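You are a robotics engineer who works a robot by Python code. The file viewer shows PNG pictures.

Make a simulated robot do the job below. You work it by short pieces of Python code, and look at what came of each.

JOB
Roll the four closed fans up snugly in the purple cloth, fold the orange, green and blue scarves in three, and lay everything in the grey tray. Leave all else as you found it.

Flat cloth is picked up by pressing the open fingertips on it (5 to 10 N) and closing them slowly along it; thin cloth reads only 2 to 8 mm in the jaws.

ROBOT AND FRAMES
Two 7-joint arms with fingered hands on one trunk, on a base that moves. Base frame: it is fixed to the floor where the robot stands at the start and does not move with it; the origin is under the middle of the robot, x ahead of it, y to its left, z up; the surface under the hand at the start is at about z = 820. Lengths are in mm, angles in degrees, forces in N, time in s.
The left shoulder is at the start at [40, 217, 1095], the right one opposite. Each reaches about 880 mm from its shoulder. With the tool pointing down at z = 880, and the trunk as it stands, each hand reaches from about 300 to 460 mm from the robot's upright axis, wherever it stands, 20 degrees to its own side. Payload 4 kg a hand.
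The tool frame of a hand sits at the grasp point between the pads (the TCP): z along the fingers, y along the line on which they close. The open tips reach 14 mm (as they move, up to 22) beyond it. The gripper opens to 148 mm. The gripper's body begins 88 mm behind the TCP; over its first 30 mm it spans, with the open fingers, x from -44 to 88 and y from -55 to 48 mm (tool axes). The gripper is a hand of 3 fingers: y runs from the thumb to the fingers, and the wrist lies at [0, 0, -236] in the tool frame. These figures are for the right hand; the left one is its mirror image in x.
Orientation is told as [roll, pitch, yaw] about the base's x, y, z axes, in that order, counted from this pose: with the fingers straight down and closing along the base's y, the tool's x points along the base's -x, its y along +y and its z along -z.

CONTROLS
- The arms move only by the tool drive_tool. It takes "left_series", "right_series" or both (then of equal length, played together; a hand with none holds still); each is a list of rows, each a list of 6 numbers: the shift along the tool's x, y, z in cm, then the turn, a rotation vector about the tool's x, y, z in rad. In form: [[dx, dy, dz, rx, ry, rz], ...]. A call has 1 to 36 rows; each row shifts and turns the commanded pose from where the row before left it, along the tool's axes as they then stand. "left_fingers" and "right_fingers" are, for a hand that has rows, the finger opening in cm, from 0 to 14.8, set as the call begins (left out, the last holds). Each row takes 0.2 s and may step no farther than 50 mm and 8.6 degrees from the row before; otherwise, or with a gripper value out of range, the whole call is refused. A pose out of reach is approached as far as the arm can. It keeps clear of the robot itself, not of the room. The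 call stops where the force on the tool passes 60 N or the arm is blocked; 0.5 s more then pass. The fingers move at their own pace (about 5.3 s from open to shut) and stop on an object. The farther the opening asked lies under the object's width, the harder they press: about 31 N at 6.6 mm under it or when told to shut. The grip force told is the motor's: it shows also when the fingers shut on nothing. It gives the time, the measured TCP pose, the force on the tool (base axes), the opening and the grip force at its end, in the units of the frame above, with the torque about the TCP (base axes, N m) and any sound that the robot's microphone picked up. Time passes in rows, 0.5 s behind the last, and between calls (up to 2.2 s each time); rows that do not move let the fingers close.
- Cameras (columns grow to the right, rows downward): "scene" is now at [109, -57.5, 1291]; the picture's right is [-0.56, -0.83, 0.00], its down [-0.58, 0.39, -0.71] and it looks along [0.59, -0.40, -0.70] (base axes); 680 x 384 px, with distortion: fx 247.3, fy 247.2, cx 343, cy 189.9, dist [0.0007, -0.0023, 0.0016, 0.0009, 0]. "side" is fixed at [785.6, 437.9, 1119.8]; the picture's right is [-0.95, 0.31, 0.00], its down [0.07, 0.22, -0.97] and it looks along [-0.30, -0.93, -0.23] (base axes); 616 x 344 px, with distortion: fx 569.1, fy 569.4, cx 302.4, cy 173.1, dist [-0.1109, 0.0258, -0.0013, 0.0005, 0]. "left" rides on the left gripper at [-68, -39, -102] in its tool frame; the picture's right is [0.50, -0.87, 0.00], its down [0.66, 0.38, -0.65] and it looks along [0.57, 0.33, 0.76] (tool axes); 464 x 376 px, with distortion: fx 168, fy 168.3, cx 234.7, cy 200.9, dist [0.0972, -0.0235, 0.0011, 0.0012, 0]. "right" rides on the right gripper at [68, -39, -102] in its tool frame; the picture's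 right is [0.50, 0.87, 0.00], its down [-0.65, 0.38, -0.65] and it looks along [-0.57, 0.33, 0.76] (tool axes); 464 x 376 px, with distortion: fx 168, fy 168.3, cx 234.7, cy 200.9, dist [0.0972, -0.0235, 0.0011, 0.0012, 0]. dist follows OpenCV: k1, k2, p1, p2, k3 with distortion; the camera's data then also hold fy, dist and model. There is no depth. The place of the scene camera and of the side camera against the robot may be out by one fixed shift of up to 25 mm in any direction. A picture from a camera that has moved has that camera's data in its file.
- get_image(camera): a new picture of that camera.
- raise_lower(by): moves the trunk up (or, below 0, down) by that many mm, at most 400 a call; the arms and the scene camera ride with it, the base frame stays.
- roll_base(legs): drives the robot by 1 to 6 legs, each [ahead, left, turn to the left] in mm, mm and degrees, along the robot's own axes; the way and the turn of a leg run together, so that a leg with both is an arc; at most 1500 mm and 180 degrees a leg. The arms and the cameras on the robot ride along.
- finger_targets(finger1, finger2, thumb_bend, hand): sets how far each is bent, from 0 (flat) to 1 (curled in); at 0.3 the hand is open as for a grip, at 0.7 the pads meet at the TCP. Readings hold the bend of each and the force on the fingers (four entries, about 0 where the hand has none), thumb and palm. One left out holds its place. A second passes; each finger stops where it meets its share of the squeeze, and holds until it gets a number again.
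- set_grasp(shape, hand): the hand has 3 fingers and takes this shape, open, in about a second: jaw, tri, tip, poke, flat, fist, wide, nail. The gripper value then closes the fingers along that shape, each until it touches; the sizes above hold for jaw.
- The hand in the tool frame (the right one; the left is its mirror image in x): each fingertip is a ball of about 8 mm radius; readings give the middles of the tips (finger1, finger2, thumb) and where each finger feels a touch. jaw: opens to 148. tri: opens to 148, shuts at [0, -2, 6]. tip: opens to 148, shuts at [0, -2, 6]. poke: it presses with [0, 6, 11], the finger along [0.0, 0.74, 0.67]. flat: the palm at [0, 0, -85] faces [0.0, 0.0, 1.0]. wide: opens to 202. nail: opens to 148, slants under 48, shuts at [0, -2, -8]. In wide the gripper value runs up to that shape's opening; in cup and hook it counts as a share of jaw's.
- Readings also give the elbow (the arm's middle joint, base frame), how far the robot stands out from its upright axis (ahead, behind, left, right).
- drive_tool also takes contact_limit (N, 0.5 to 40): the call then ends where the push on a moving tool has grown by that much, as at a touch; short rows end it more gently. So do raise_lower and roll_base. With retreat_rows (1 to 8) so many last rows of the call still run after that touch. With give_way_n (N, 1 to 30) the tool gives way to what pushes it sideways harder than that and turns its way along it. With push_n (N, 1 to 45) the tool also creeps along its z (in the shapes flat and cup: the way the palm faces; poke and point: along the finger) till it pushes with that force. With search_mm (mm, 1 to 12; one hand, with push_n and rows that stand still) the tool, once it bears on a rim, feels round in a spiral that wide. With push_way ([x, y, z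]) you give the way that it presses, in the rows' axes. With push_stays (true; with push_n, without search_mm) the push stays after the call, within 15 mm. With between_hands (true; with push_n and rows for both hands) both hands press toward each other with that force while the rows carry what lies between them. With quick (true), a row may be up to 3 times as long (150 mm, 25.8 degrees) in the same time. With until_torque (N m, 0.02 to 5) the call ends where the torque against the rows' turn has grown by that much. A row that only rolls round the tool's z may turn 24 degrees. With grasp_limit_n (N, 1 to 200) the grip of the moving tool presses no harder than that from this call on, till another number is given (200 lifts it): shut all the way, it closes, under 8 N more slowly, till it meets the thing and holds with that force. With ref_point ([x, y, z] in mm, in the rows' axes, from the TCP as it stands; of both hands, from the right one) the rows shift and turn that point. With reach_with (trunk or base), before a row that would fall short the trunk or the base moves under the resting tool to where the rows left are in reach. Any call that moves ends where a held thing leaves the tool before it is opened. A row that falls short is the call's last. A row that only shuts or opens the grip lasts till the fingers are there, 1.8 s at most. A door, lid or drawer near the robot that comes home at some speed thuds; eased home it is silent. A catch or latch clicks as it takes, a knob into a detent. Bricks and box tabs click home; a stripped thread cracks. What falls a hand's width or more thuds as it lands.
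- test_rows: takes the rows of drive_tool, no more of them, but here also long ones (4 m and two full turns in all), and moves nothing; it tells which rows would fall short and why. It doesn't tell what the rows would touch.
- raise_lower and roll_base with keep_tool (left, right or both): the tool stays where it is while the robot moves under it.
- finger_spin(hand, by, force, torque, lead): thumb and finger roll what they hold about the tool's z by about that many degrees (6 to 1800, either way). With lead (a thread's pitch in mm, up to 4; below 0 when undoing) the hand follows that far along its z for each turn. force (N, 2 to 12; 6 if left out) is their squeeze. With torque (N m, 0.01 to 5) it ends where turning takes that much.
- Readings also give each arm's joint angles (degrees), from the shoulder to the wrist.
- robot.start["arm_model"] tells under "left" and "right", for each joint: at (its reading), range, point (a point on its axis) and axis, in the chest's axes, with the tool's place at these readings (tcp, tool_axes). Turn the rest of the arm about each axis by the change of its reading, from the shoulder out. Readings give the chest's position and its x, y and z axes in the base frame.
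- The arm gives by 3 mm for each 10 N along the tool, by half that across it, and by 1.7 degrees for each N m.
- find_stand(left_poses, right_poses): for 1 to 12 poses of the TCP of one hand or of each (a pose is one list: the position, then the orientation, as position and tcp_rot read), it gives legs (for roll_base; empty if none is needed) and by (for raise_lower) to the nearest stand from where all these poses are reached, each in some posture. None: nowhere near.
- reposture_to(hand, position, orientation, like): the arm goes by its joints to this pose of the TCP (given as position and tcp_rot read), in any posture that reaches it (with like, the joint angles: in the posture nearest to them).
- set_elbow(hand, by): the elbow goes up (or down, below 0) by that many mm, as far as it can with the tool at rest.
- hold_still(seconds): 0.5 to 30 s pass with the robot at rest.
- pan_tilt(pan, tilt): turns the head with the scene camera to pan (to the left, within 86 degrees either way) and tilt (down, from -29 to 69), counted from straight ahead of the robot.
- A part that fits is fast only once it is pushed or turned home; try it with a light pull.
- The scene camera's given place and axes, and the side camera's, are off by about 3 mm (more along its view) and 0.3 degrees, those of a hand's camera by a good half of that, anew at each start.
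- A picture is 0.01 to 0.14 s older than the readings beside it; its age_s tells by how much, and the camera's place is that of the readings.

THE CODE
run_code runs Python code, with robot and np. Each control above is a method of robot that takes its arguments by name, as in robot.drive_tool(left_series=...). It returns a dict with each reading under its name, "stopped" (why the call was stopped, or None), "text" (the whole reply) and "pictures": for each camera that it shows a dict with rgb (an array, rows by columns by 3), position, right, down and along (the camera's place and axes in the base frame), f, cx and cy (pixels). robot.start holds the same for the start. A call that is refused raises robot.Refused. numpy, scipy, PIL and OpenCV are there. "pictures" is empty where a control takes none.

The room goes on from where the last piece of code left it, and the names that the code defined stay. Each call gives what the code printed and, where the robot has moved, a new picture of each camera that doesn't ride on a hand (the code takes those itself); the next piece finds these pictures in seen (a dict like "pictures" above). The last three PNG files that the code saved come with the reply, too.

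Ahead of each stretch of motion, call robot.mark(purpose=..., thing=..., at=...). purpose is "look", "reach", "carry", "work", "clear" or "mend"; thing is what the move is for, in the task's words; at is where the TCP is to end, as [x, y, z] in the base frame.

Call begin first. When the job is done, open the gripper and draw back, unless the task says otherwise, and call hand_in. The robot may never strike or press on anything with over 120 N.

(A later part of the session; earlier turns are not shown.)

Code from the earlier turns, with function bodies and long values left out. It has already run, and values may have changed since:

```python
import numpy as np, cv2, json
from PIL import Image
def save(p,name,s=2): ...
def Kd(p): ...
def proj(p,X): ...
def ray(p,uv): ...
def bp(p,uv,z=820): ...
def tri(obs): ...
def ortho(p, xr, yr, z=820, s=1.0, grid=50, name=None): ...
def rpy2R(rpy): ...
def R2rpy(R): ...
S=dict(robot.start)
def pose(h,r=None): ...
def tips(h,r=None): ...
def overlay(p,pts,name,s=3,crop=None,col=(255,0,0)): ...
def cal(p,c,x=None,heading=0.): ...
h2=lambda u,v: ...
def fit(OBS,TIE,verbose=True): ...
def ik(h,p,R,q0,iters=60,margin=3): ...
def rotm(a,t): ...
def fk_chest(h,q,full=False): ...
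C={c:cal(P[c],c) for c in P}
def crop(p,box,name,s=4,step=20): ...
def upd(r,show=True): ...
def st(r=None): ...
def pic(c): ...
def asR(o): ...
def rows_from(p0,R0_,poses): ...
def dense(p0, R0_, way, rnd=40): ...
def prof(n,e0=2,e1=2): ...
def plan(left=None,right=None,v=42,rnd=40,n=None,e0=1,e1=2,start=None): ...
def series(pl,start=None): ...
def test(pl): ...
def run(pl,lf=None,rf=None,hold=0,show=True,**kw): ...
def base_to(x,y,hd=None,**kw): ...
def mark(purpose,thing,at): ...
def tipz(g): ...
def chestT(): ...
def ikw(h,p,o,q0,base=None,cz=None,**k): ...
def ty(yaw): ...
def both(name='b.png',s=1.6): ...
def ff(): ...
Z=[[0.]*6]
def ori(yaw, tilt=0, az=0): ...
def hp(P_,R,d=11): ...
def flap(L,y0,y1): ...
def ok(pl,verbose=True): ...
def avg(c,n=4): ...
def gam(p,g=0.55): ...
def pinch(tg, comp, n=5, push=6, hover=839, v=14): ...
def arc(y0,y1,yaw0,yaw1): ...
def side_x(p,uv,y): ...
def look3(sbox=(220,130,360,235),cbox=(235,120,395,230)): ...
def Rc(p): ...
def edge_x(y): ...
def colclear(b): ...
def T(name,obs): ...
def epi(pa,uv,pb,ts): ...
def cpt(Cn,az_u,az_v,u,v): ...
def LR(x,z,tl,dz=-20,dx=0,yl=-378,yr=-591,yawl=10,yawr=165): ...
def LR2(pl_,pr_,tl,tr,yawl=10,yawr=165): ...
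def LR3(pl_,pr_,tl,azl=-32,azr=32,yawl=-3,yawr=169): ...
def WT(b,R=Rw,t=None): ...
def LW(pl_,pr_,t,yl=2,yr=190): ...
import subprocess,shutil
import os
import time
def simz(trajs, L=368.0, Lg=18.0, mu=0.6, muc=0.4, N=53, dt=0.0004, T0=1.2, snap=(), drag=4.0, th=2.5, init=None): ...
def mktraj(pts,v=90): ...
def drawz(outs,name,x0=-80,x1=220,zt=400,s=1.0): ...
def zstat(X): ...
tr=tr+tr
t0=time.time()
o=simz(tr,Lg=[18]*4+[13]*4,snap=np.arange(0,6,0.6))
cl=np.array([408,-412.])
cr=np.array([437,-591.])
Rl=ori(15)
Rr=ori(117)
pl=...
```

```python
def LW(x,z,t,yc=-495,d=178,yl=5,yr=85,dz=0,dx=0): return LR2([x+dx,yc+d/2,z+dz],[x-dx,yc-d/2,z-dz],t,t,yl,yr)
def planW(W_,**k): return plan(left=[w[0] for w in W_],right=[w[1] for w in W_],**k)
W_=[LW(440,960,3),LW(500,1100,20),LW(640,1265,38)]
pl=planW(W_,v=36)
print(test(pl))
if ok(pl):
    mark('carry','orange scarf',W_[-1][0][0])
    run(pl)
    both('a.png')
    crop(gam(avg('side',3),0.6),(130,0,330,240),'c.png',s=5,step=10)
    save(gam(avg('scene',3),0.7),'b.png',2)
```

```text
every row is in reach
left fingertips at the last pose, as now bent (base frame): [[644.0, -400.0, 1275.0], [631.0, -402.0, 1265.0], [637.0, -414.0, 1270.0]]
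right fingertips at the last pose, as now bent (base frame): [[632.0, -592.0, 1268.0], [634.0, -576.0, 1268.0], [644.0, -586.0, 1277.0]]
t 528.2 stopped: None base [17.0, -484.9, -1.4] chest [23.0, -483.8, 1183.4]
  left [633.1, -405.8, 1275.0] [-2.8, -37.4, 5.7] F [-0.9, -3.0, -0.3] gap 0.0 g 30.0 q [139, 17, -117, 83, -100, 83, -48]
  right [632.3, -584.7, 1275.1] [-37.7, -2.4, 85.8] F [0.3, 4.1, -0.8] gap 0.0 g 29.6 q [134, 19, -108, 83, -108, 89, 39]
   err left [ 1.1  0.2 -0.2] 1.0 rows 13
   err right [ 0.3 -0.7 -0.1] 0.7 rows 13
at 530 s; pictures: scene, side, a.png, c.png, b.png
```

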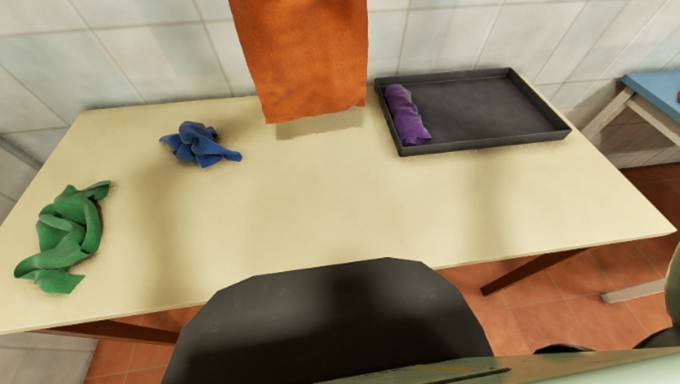

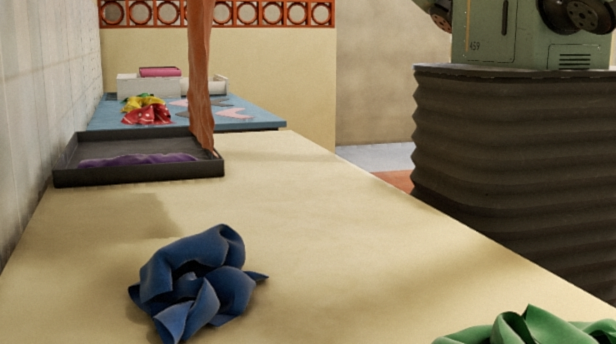

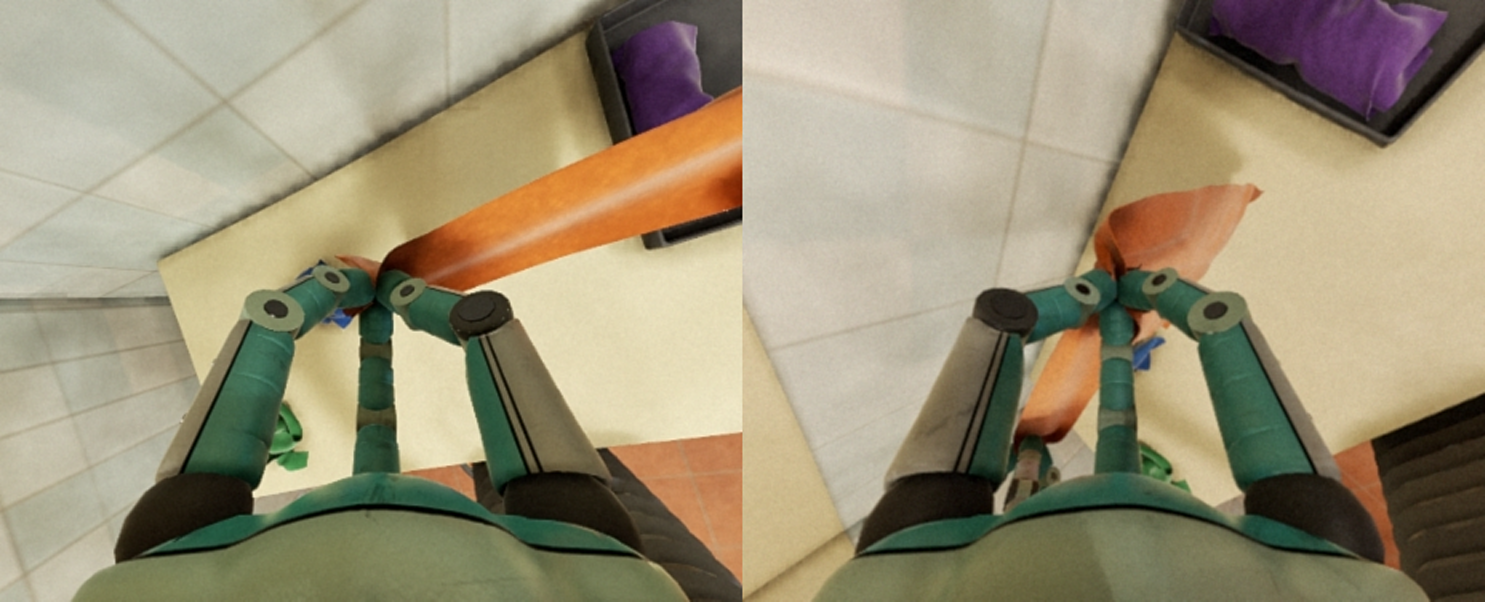

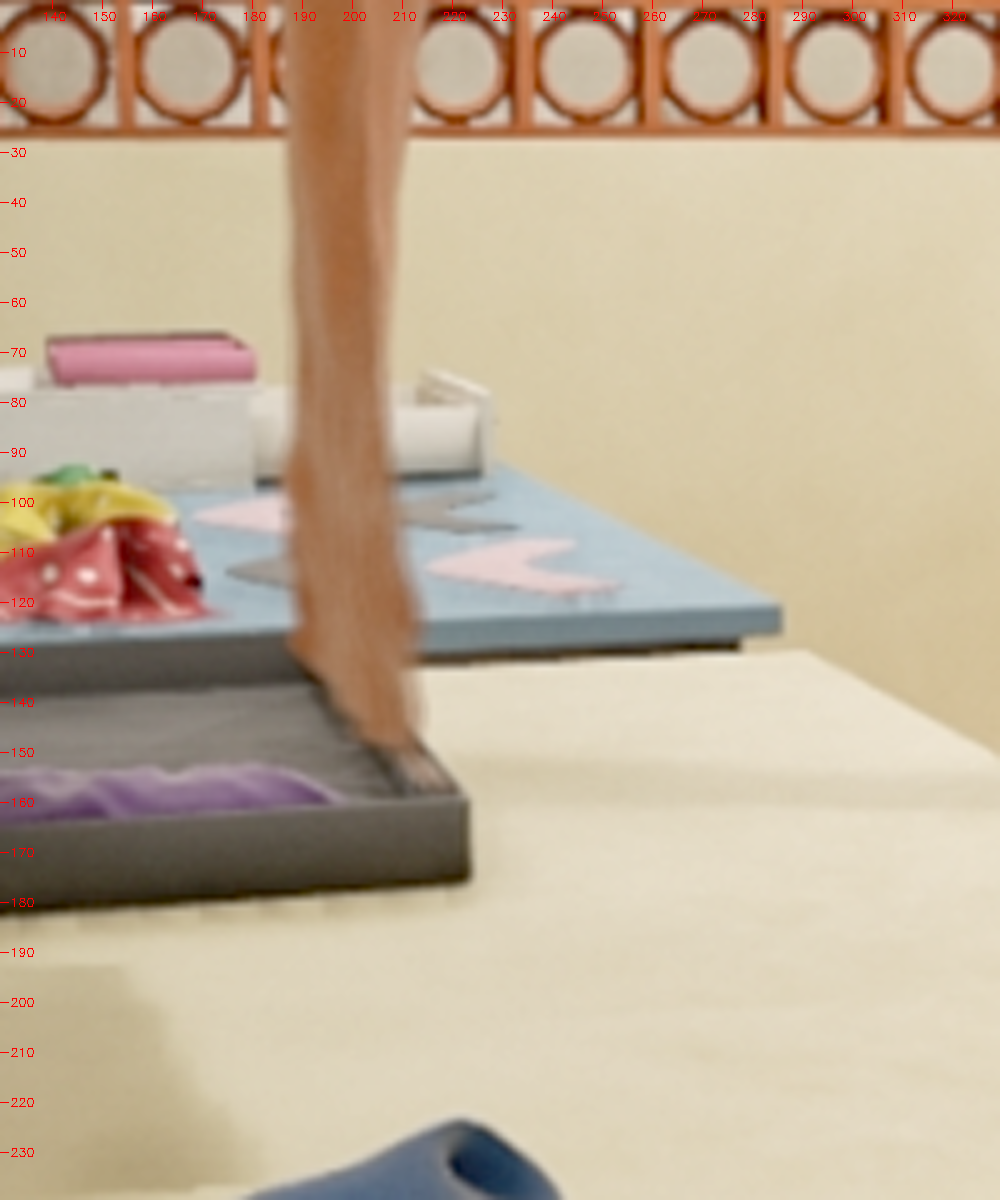

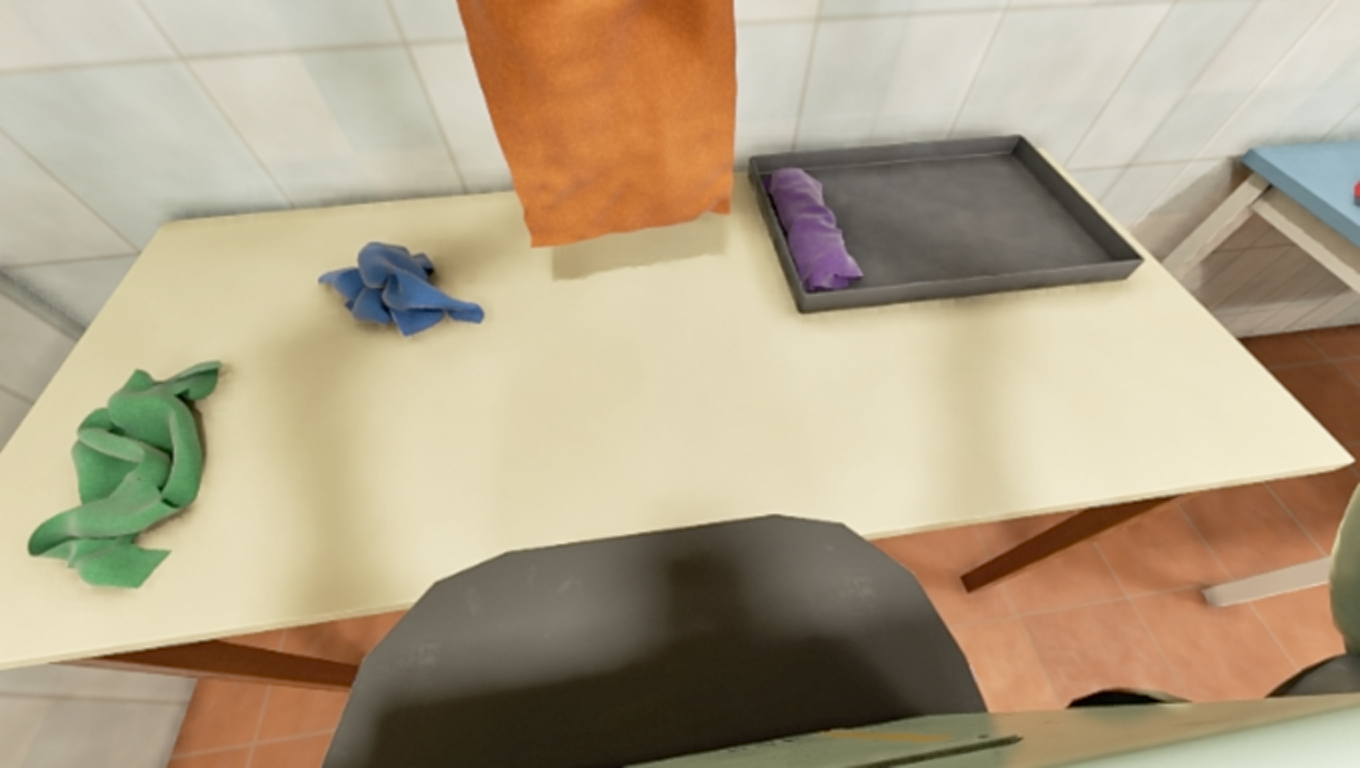

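```python
avg('scene',8);avg('side',6)
crop(gam(C['scene'],0.8),(250,85,390,145),'a.png',s=10,step=10)
crop(gam(C['side'],0.6),(170,90,240,170),'c.png',s=10,step=10)
ortho(gam(C['scene'],0.7),(560,980),(-1300,-700),z=826,s=2.2,name='b.png')
print(tri([(C['scene'],[266,123.5]),(C['side'],[208,151])]),tri([(C['scene'],[365,106.5]),(C['side'],[188,129])]))
```

```text
(array([ 662.53093699, -388.07714474,  939.28919074]), [7.6, 7.6]) (array([ 667.96655897, -643.74543979,  942.00496434]), [2.3, 2.3])
at 530 s; pictures: a.png, c.png, b.png
```

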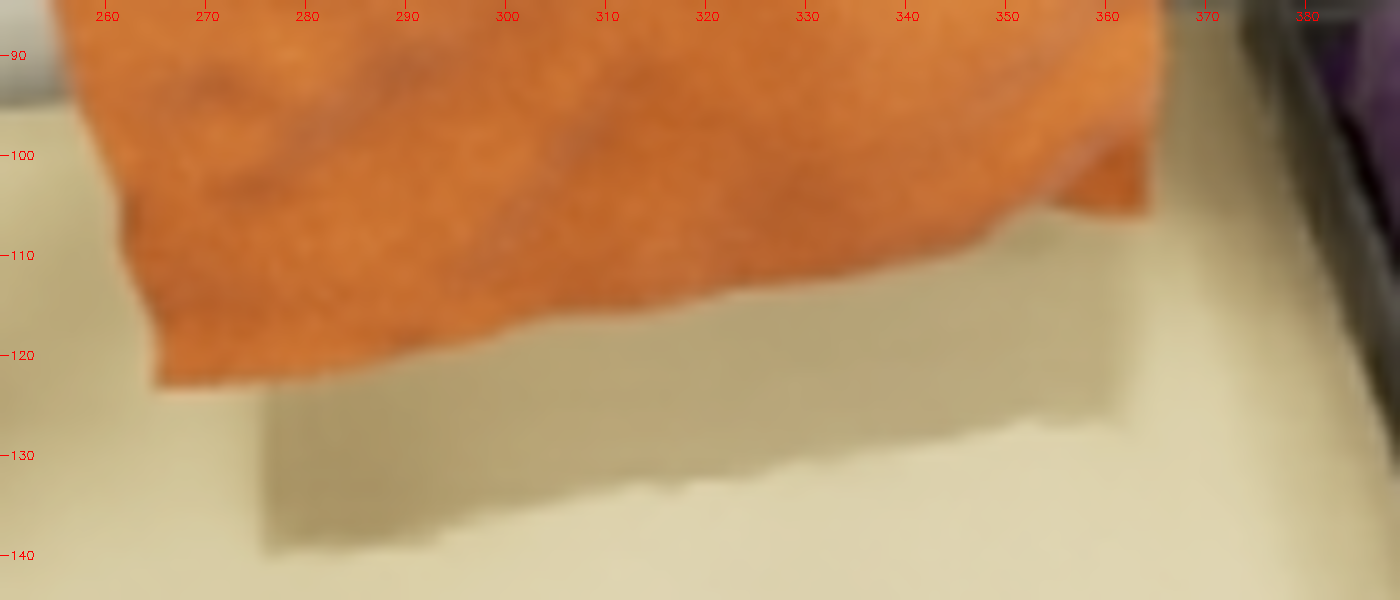

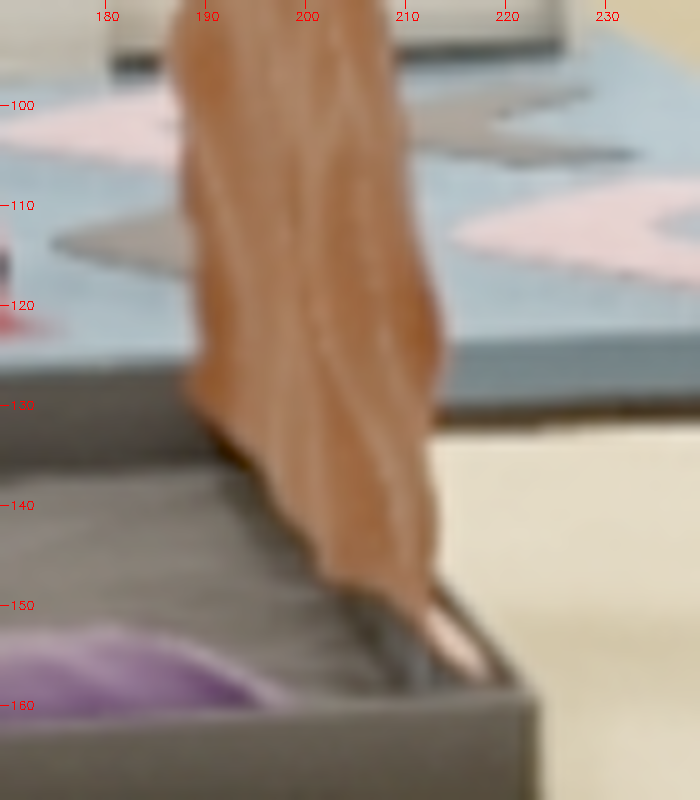

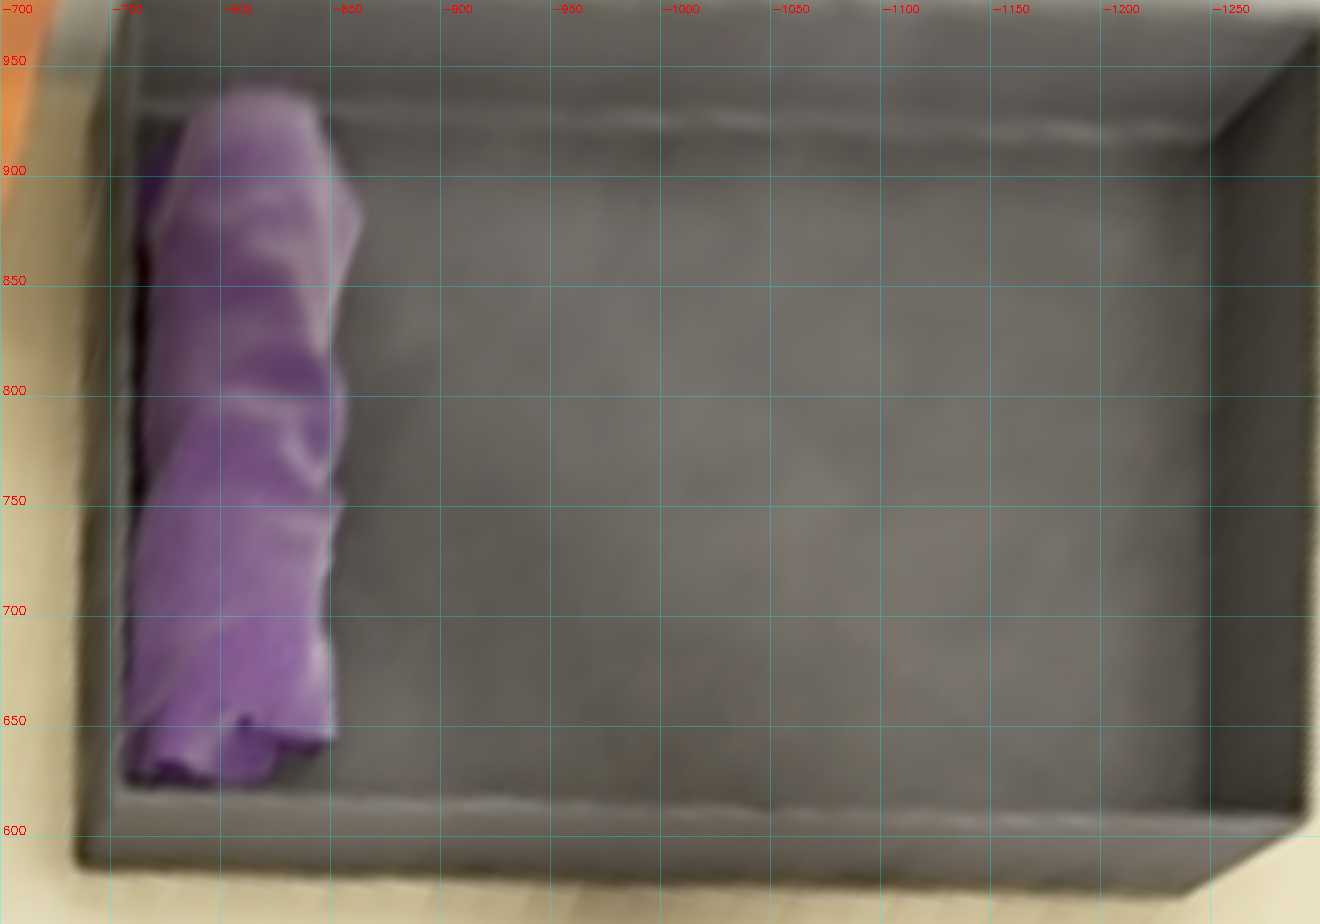

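```python
print(tri([(avg('scene',3),[266,123.5]),(avg('side',3),[211,151])]))
tr=[]
for (a,za,b,zb) in [(-40,235,125,110),(-40,235,135,110),(-30,235,120,115),(-45,245,135,105)]:
    tr.append(mktraj([(125,350,45),(105,325,45),(a,za,35),(b,zb,48),(90,75,40),(30,14,25)]))
tr=tr+tr
o=simz(tr,L=345,N=50,Lg=[18]*4+[13]*4,snap=np.arange(0,6,0.6))
for z in zstat(o[-1]): print(z)
drawz(o,'a.png',s=1.3)
qL=np.array(S['left_joint angles']);qR=np.array(S['right_joint angles'])
for cz in (1183,1130):
  ql,qr=qL,qR
  for (x,z,t) in [(760,1230,45),(850,1176,50),(830,1150,48),(690,1061,35),(850,936,48),(818,900,42),(765,840,28)]:
    wl,wr=LW(x,z,t,yc=-966)
    ql,el=ikw('left',wl[0],wl[1],ql,base=(20,-966,-1.2),cz=cz);qr,er=ikw('right',wr[0],wr[1],qr,base=(20,-966,-1.2),cz=cz)
    print(cz,x,z,t,ql.round().astype(int),round(el,3),qr.round().astype(int),round(er,3))
```

```text
(array([ 659.06534054, -388.27958513,  940.17060736]), [6.1, 6.1])
{'free': 133, 'folds': [14, 123], 'hold': 30, 'hmax': 18}
{'free': 133, 'folds': [16, 126], 'hold': 30, 'hmax': 19}
{'free': 133, 'folds': [15, 125], 'hold': 30, 'hmax': 18}
{'free': 125, 'folds': [12, 125], 'hold': 30, 'hmax': 18}
{'free': 131, 'folds': [7, 120], 'hold': 30, 'hmax': 14}
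{'free': 131, 'folds': [12, 123], 'hold': 30, 'hmax': 14}
{'free': 131, 'folds': [9, 122], 'hold': 30, 'hmax': 13}
{'free': 123, 'folds': [5, 123], 'hold': 30, 'hmax': 13}
1183 760 1230 45 [ 125   13 -118   64 -105   71  -51] 0.0 [ 121   11 -108   60 -113   76   35] 0.0
1183 850 1176 50 [ 111    4 -116   38 -105   60  -60] 0.0 [ 108    0 -105   31 -112   64   24] 0.001
1183 830 1150 48 [ 113    8 -118   50 -108   60  -51] 0.0 [ 108    5 -108   45 -115   64   33] 0.0
1183 690 1061 35 [ 119   18 -123   88 -114   66  -28] 0.0 [ 113   18 -113   86 -121   74   56] 0.0
1183 850 936 48 [  92    5 -122   44 -120   43  -33] 0.0 [  88    2 -110   38 -126   46   48] 0.001
1183 818 900 42 [  92    7 -123   50 -119   46  -33] 0.0 [  87    5 -111   45 -125   51   49] 0.0
1183 765 840 28 [  89    7 -122   49 -107   54  -46] 0.0 [  85    5 -111   44 -115   59   37] 0.0
1130 760 1230 45 [ 128    9 -117   54 -101   76  -62] 0.0 [ 124    7 -107   50 -109   81   24] 0.001
1130 850 1176 50 [ 113   -1 -114   23  -99   67  -75] 0.0 [ 111   -6 -108   16 -102   68   10] 0.017
1130 830 1150 48 [ 115    5 -117   42 -103   65  -62] 0.0 [ 113    2 -111   35 -106   67   23] 0.0
1130 690 1061 35 [ 123   18 -121   85 -108   70  -36] 0.0 [ 120   17 -115   83 -112   73   51] 0.0
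1130 850 936 48 [  98    6 -121   47 -117   47  -37] 0.0 [  95    3 -115   41 -119   49   46] 0.0
1130 818 900 42 [  97    8 -122   53 -116   50  -36] 0.0 [  95    6 -116   49 -118   52   48] 0.0
1130 765 840 28 [  95    9 -122   54 -105   58  -48] 0.001 [  92    6 -116   49 -109   61   38] 0.001
at 530 s; pictures: a.png
```

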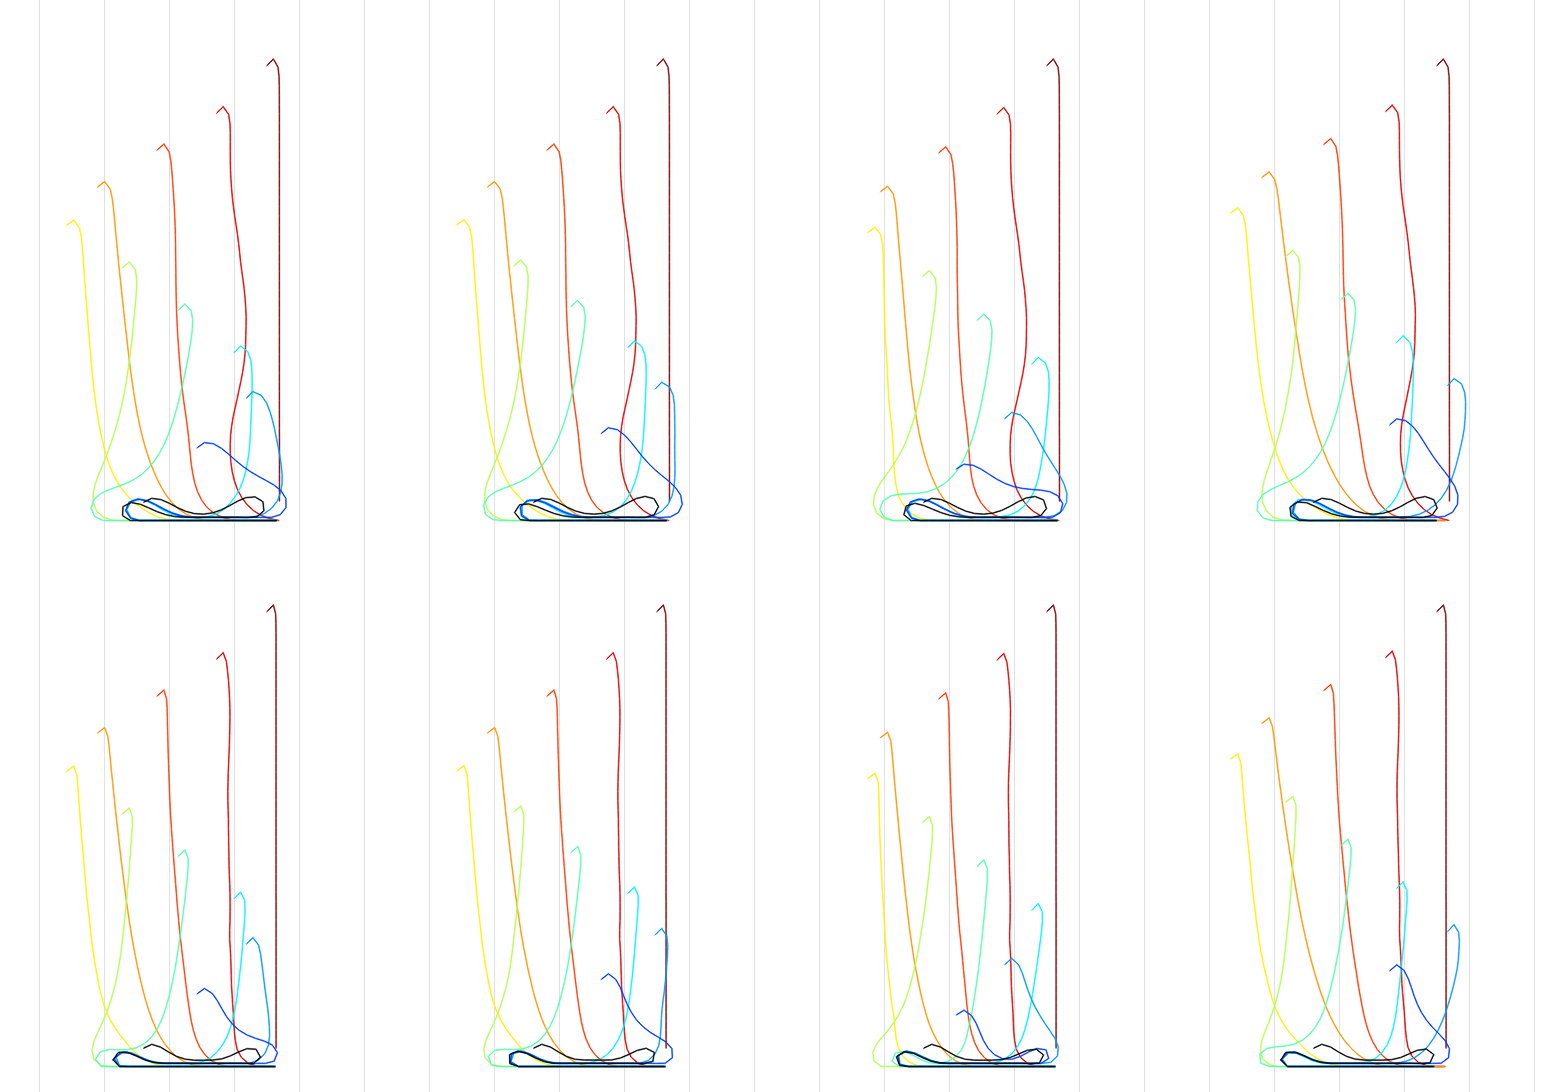

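```python
print(colclear(np.array([15,-960,-1.2])),colclear(np.array([17,-700,-1.3])))
mark('carry','orange scarf',[840,-875,1190])
base_to(13,-965,-1.2)
```

```text
26.59400116524924 28.303699626603816
t 534.0 stopped: None base [18.0, -974.3, -0.6] chest [22.5, -976.9, 1183.4]
  left [631.4, -891.7, 1275.3] [-3.0, -37.8, 6.4] F [-0.2, -2.0, -0.4] gap 0.0 g 30.0 q [139, 18, -117, 84, -100, 82, -47]
  right [633.4, -1070.7, 1274.8] [-37.7, -2.5, 86.5] F [0.5, 4.1, -0.7] gap 0.0 g 30.0 q [134, 19, -108, 83, -109, 89, 39]
at 534 s; pictures: scene, side
```

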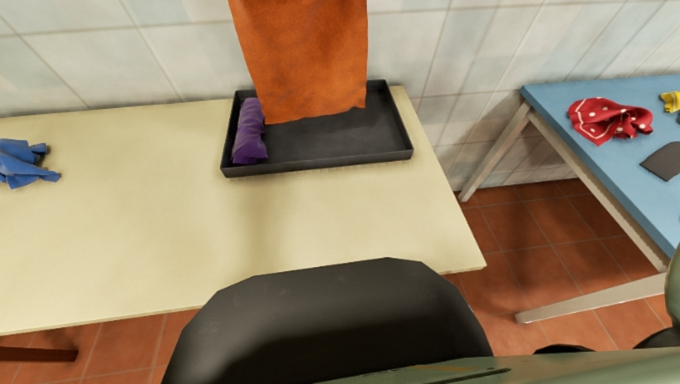

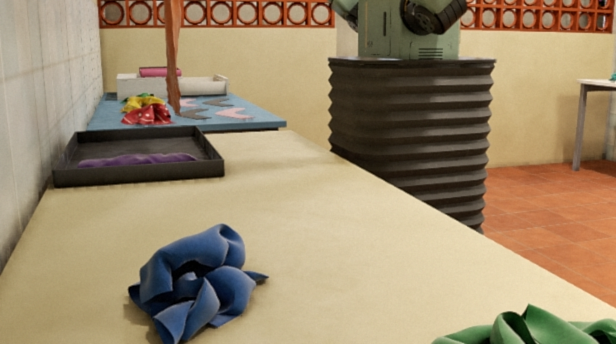

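```python
avg('scene',6);avg('side',6);avg('left',4);avg('right',4)
crop(gam(C['scene'],0.7),(215,75,420,185),'b.png',s=7,step=10)
Image.fromarray(np.hstack([crop(gam(C['left'],0.7),(150,60,400,280),None,s=3),crop(gam(C['right'],0.7),(120,60,370,280),None,s=3)])).save('a.png')
crop(gam(C['side'],0.6),(150,70,200,125),'c.png',s=14,step=10)
print(colclear(np.array(S['robot x, y, heading'])))
```

```text
23.398668869687043
at 535 s; pictures: b.png, a.png, c.png
```

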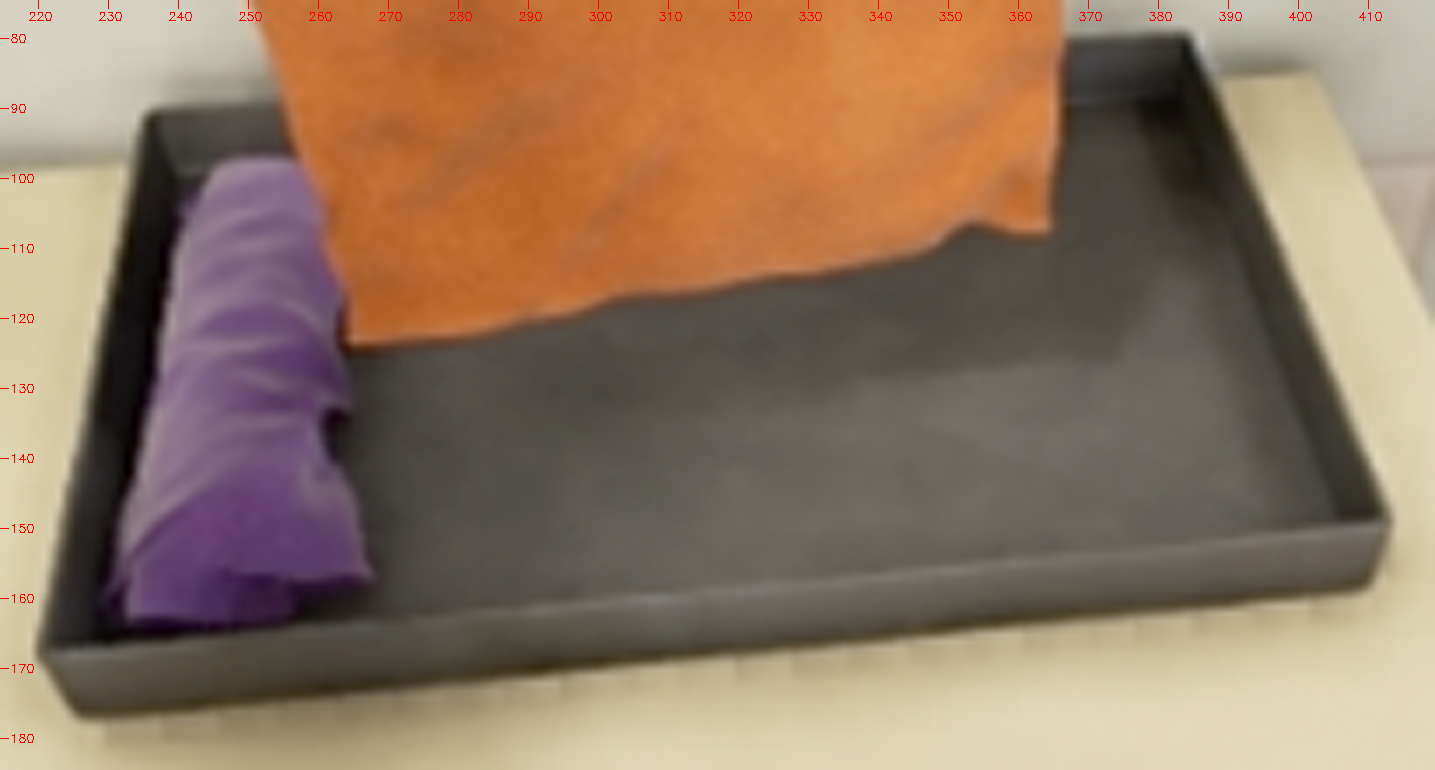

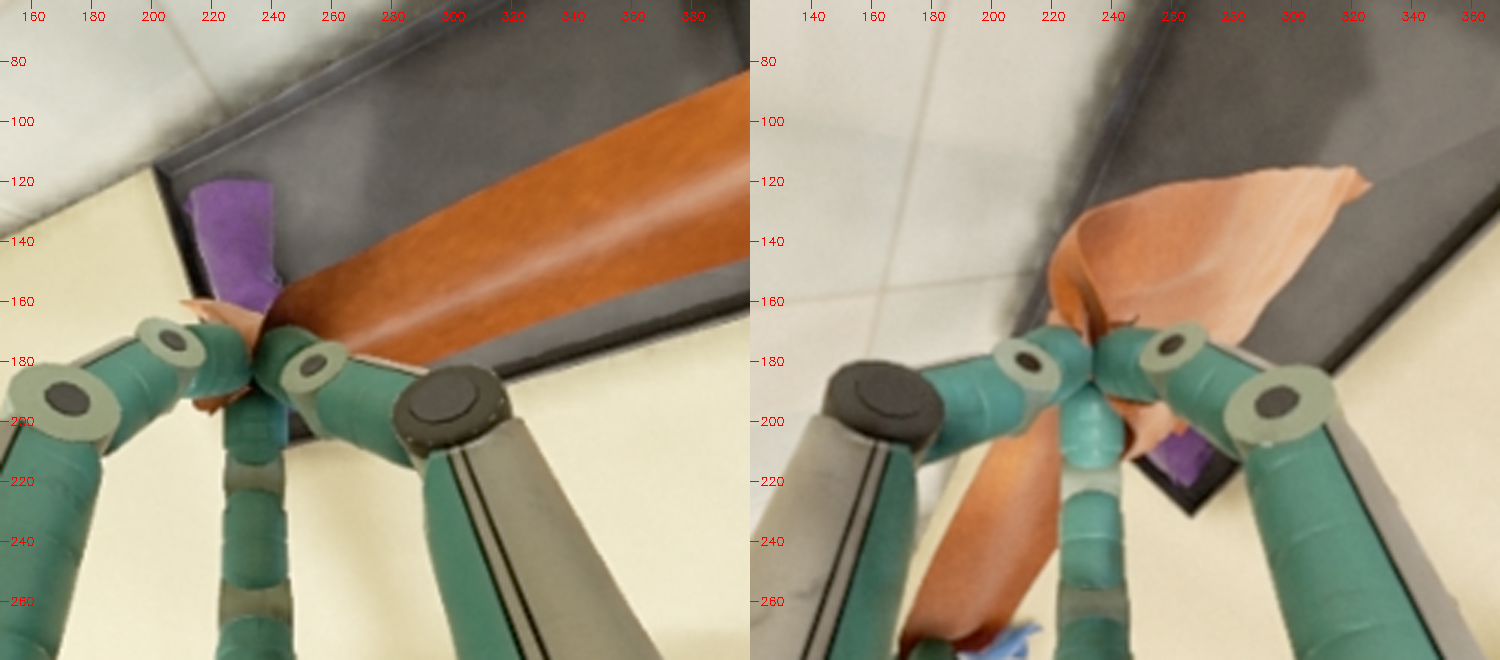

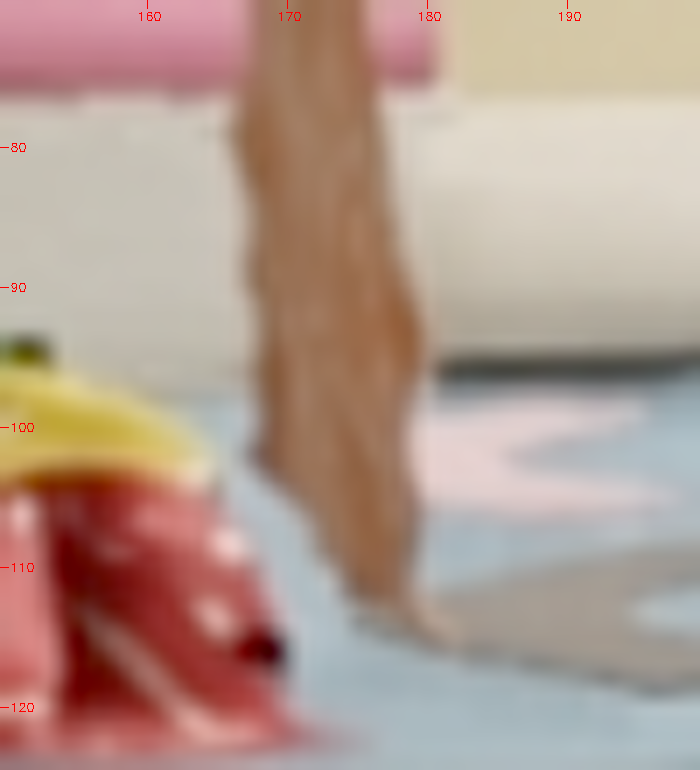

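```python
print('BL',tri([(C['scene'],[264.2,124]),(C['side'],[182,115.3])]))
print('BR',tri([(C['scene'],[364.7,108]),(C['right'],[326.5,121.5])]),tri([(C['scene'],[364.7,108]),(C['side'],[168,102])]))
print('tray NL',tri([(C['scene'],[220.3,167]),(C['right'],[267,232])]))
print('tray FL',tri([(C['scene'],[235.2,90.5]),(C['left'],[200.5,114.5])]))
print('rim',bp(C['scene'],[[220.3,167],[235.2,90.5],[384.5,79.5],[413,148.5]],855).round())
print('roll right side',bp(C['scene'],[[267.7,157],[264,132]],830).round(),bp(C['left'],[[240.5,121],[241,145],[243,153]],840).round())
```

```text
BL (array([ 652.82963058, -867.35348137,  936.91803894]), [1.2, 1.2])
BR (array([  653.71317742, -1122.29201602,   952.85235897]), [1.5, 1.5]) (array([  663.55555721, -1126.39439556,   943.15824253]), [1.3, 1.3])
tray NL (array([ 585.51206215, -743.90382131,  867.83151278]), [2.6, 2.6])
tray FL (array([ 920.33059122, -749.55553517,  868.82007213]), [2.3, 2.3])
rim [[  600.  -734.   855.]
 [  943.  -740.   855.]
 [  927. -1258.   855.]
 [  586. -1252.   855.]]
roll right side [[ 640. -850.  830.]
 [ 747. -836.  830.]] [[ 858. -864.  840.]
 [ 788. -841.  840.]
 [ 762. -839.  840.]]
at 535 s; pictures: none, as the robot has not moved
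```

```python
tr=[]
for (a,za,b,zb) in [(-45,222,125,100),(-45,222,135,95),(-35,222,120,100),(-45,212,125,90)]:
    tr.append(mktraj([(118,345,45),(105,318,45),(a,za,35),(b,zb,48),(100,65,40),(47,16,25)]))
o=simz(tr+tr,L=335,N=49,Lg=[18]*4+[13]*4,snap=np.arange(0,6,0.6))
for z in zstat(o[-1]): print(z)
X0,ZF=733,826
def ZW(s,h,t,dz=3.5,dx=0,yc=-986,d=177): return LW(X0+s,ZF+h,t,yc=yc,d=d,dz=dz,dx=dx)
p1=planW([ZW(60,400,45),ZW(112,350,50)],v=26,e0=2,e1=3)
print(ok(p1),ok(planW([ZW(60,400,45),ZW(112,350,50),ZW(99,320,49),ZW(-50,222,35),ZW(122,100,48),ZW(95,65,42),ZW(47,16,30)],v=42)))
if ok(p1):
    mark('carry','orange scarf',ZW(112,350,50)[0][0])
    run(p1,hold=2)
    both('a.png');crop(gam(avg('scene',3),0.7),(215,45,420,185),'b.png',s=7,step=10);crop(gam(avg('side',3),0.6),(40,60,240,195),'c.png',s=6,step=10)
```

```text
{'free': 121, 'folds': [8, 127], 'hold': 47, 'hmax': 19}
{'free': 121, 'folds': [10, 129], 'hold': 47, 'hmax': 19}
{'free': 122, 'folds': [7, 126], 'hold': 47, 'hmax': 20}
{'free': 123, 'folds': [5, 123], 'hold': 47, 'hmax': 20}
{'free': 123, 'folds': [3, 123], 'hold': 47, 'hmax': 13}
{'free': 123, 'folds': [4, 124], 'hold': 47, 'hmax': 13}
{'free': 125, 'folds': [2, 121], 'hold': 47, 'hmax': 13}
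{'free': 126, 'folds': [0, 117], 'hold': 47, 'hmax': 14}
True True
t 538.4 stopped: None base [18.0, -974.2, -0.6] chest [24.1, -976.0, 1183.4]
  left [835.0, -896.9, 1187.9] [-6.0, -49.6, 7.7] F [-0.3, -1.4, -0.1] gap 0.0 g 30.3 q [113, 4, -116, 41, -105, 61, -58]
  right [834.4, -1073.7, 1182.0] [-49.8, -3.7, 87.0] F [0.9, 3.6, -0.6] gap 0.0 g 30.3 q [110, 6, -107, 42, -115, 64, 30]
   err left [-0.   0.6  0. ] 0.2 rows 13
   err right [-0.6  0.8  1.1] 0.3 rows 13
at 540 s; pictures: scene, side, a.png, b.png, c.png
```

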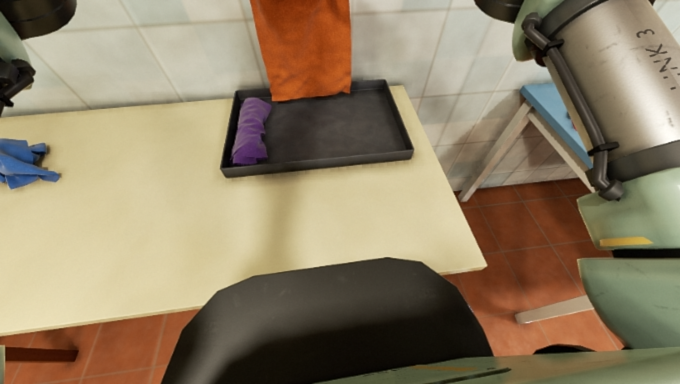

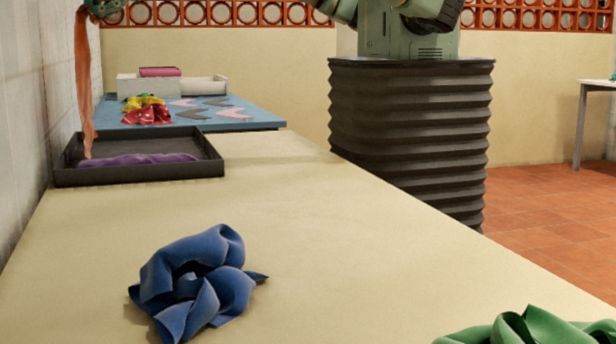

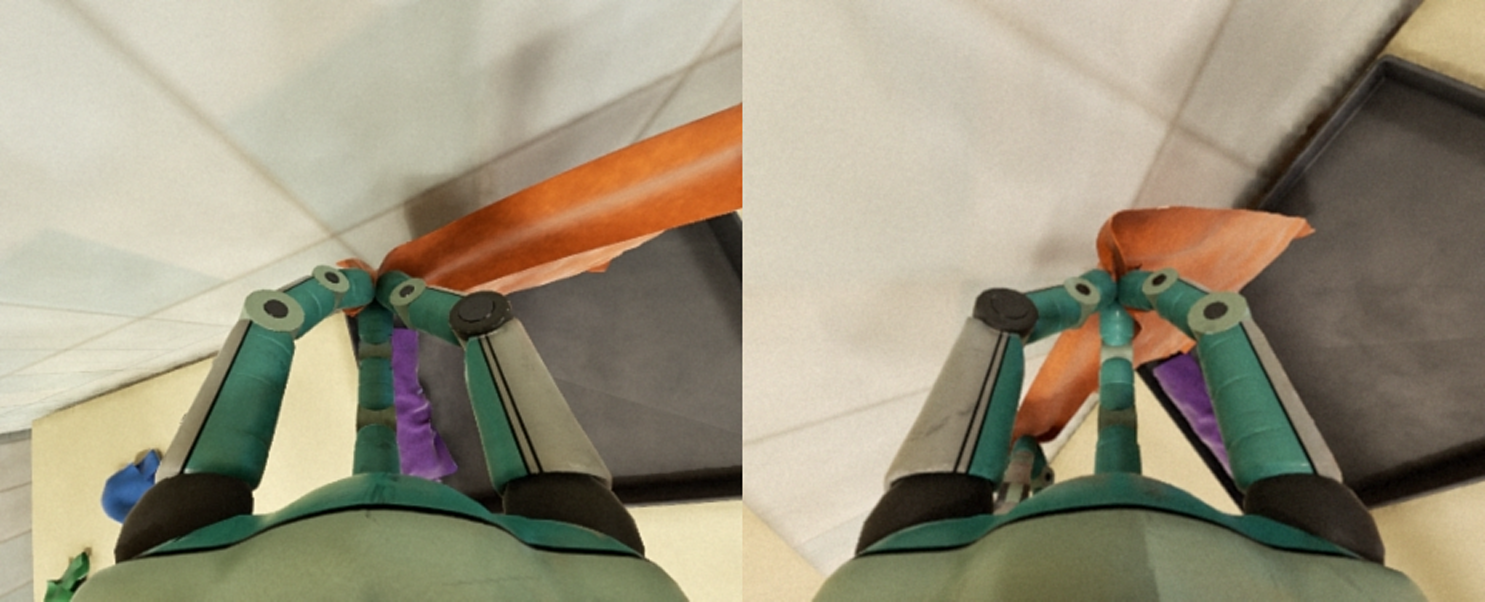

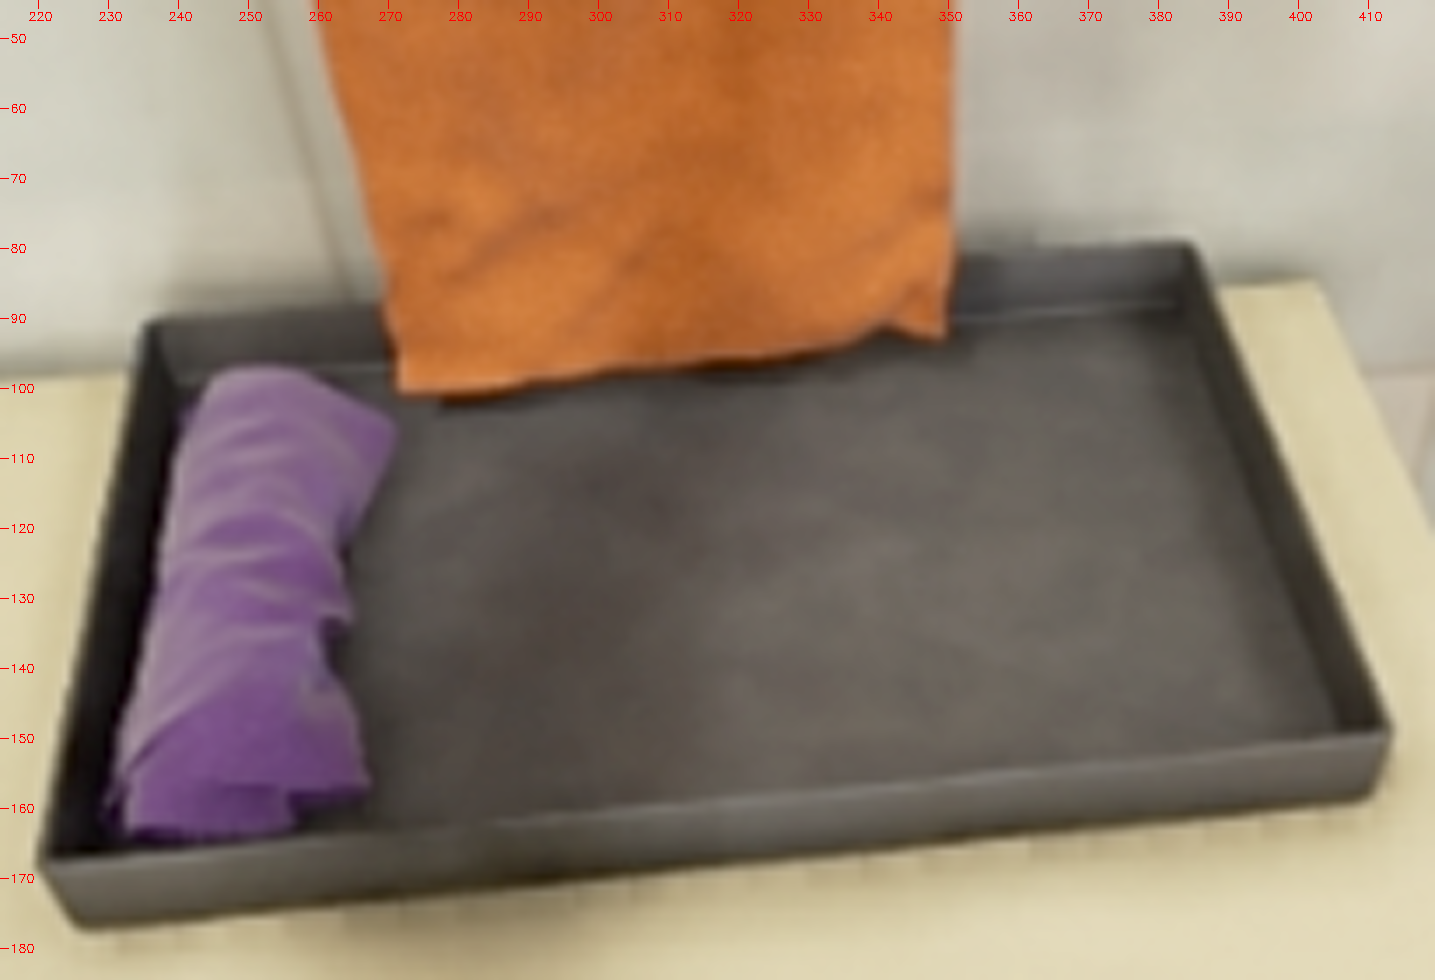

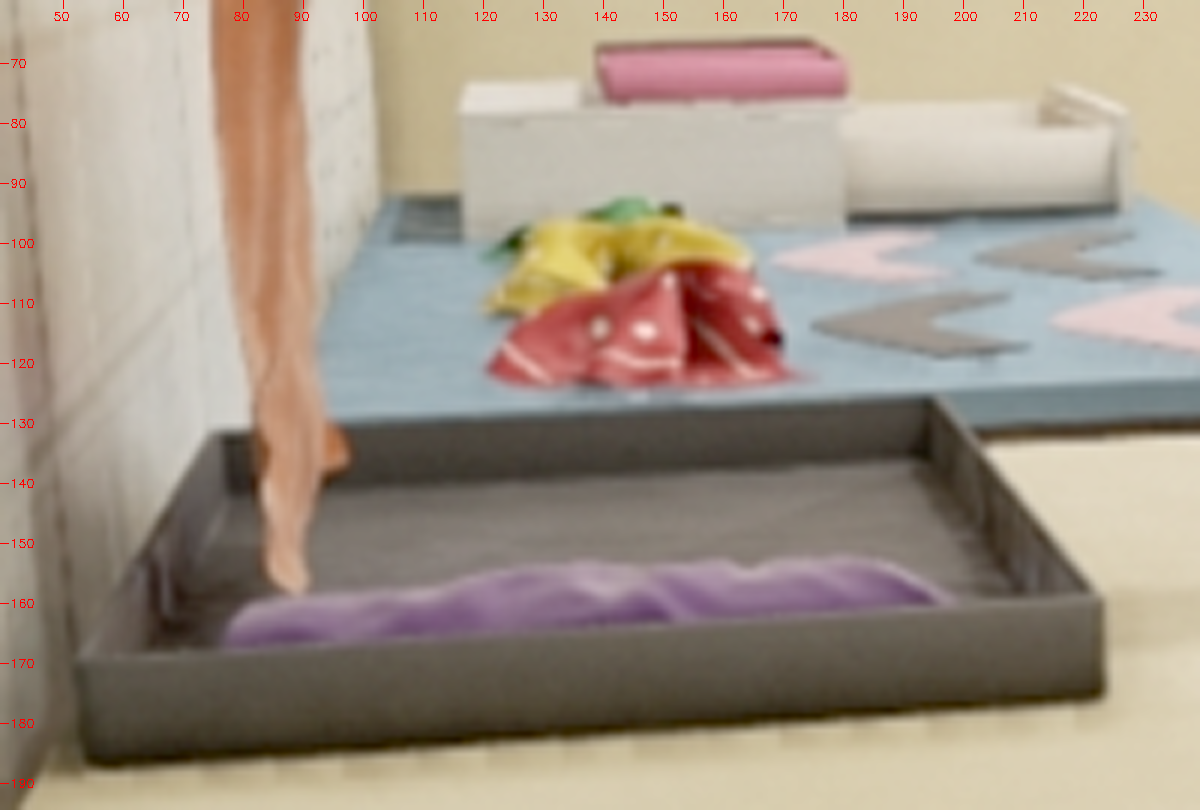

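```python
print('BL',tri([(C['scene'],[271.3,100.8]),(C['side'],[90,158.3])]))
print('BR',tri([(C['scene'],[349.7,93]),(C['side'],[96.5,138])]),tri([(C['scene'],[349.7,93]),(C['right'],[(1314-742.4)/1.6,231/1.6])]))
p2=planW([ZW(110,336,50,yc=-988),ZW(-52,220,35,yc=-988)],v=20,e0=2,e1=1,rnd=8)
if ok(p2):
    mark('work','orange scarf',ZW(-52,220,35)[0][0])
    run(p2)
    both('a.png');crop(gam(avg('scene',3),0.7),(215,45,420,185),'b.png',s=7,step=10);crop(gam(avg('side',3),0.6),(40,10,240,195),'c.png',s=6,step=10)
```

```text
BL (array([ 862.26831255, -862.87032641,  853.95209433]), [2.3, 2.3])
BR (array([  856.42229012, -1120.76298628,   857.89478995]), [3.4, 3.4]) (array([  848.50846542, -1118.40608679,   867.61406933]), [0.9, 0.9])
t 542.7 stopped: None base [18.0, -974.2, -0.6] chest [23.4, -976.1, 1183.4]
  left [672.4, -899.3, 1060.3] [-3.4, -35.2, 5.9] F [0.1, -1.6, -0.4] gap 0.0 g 29.7 q [119, 17, -122, 92, -117, 66, -24]
  right [672.8, -1076.8, 1052.0] [-35.1, -3.1, 85.8] F [0.7, 3.4, -0.2] gap 0.0 g 30.3 q [112, 22, -113, 92, -126, 74, 60]
   err left [-1.1  0.2  0.2] 0.4 rows 12
   err right [-0.7 -0.3 -1.1] 0.3 rows 12
at 543 s; pictures: scene, side, a.png, b.png, c.png
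```

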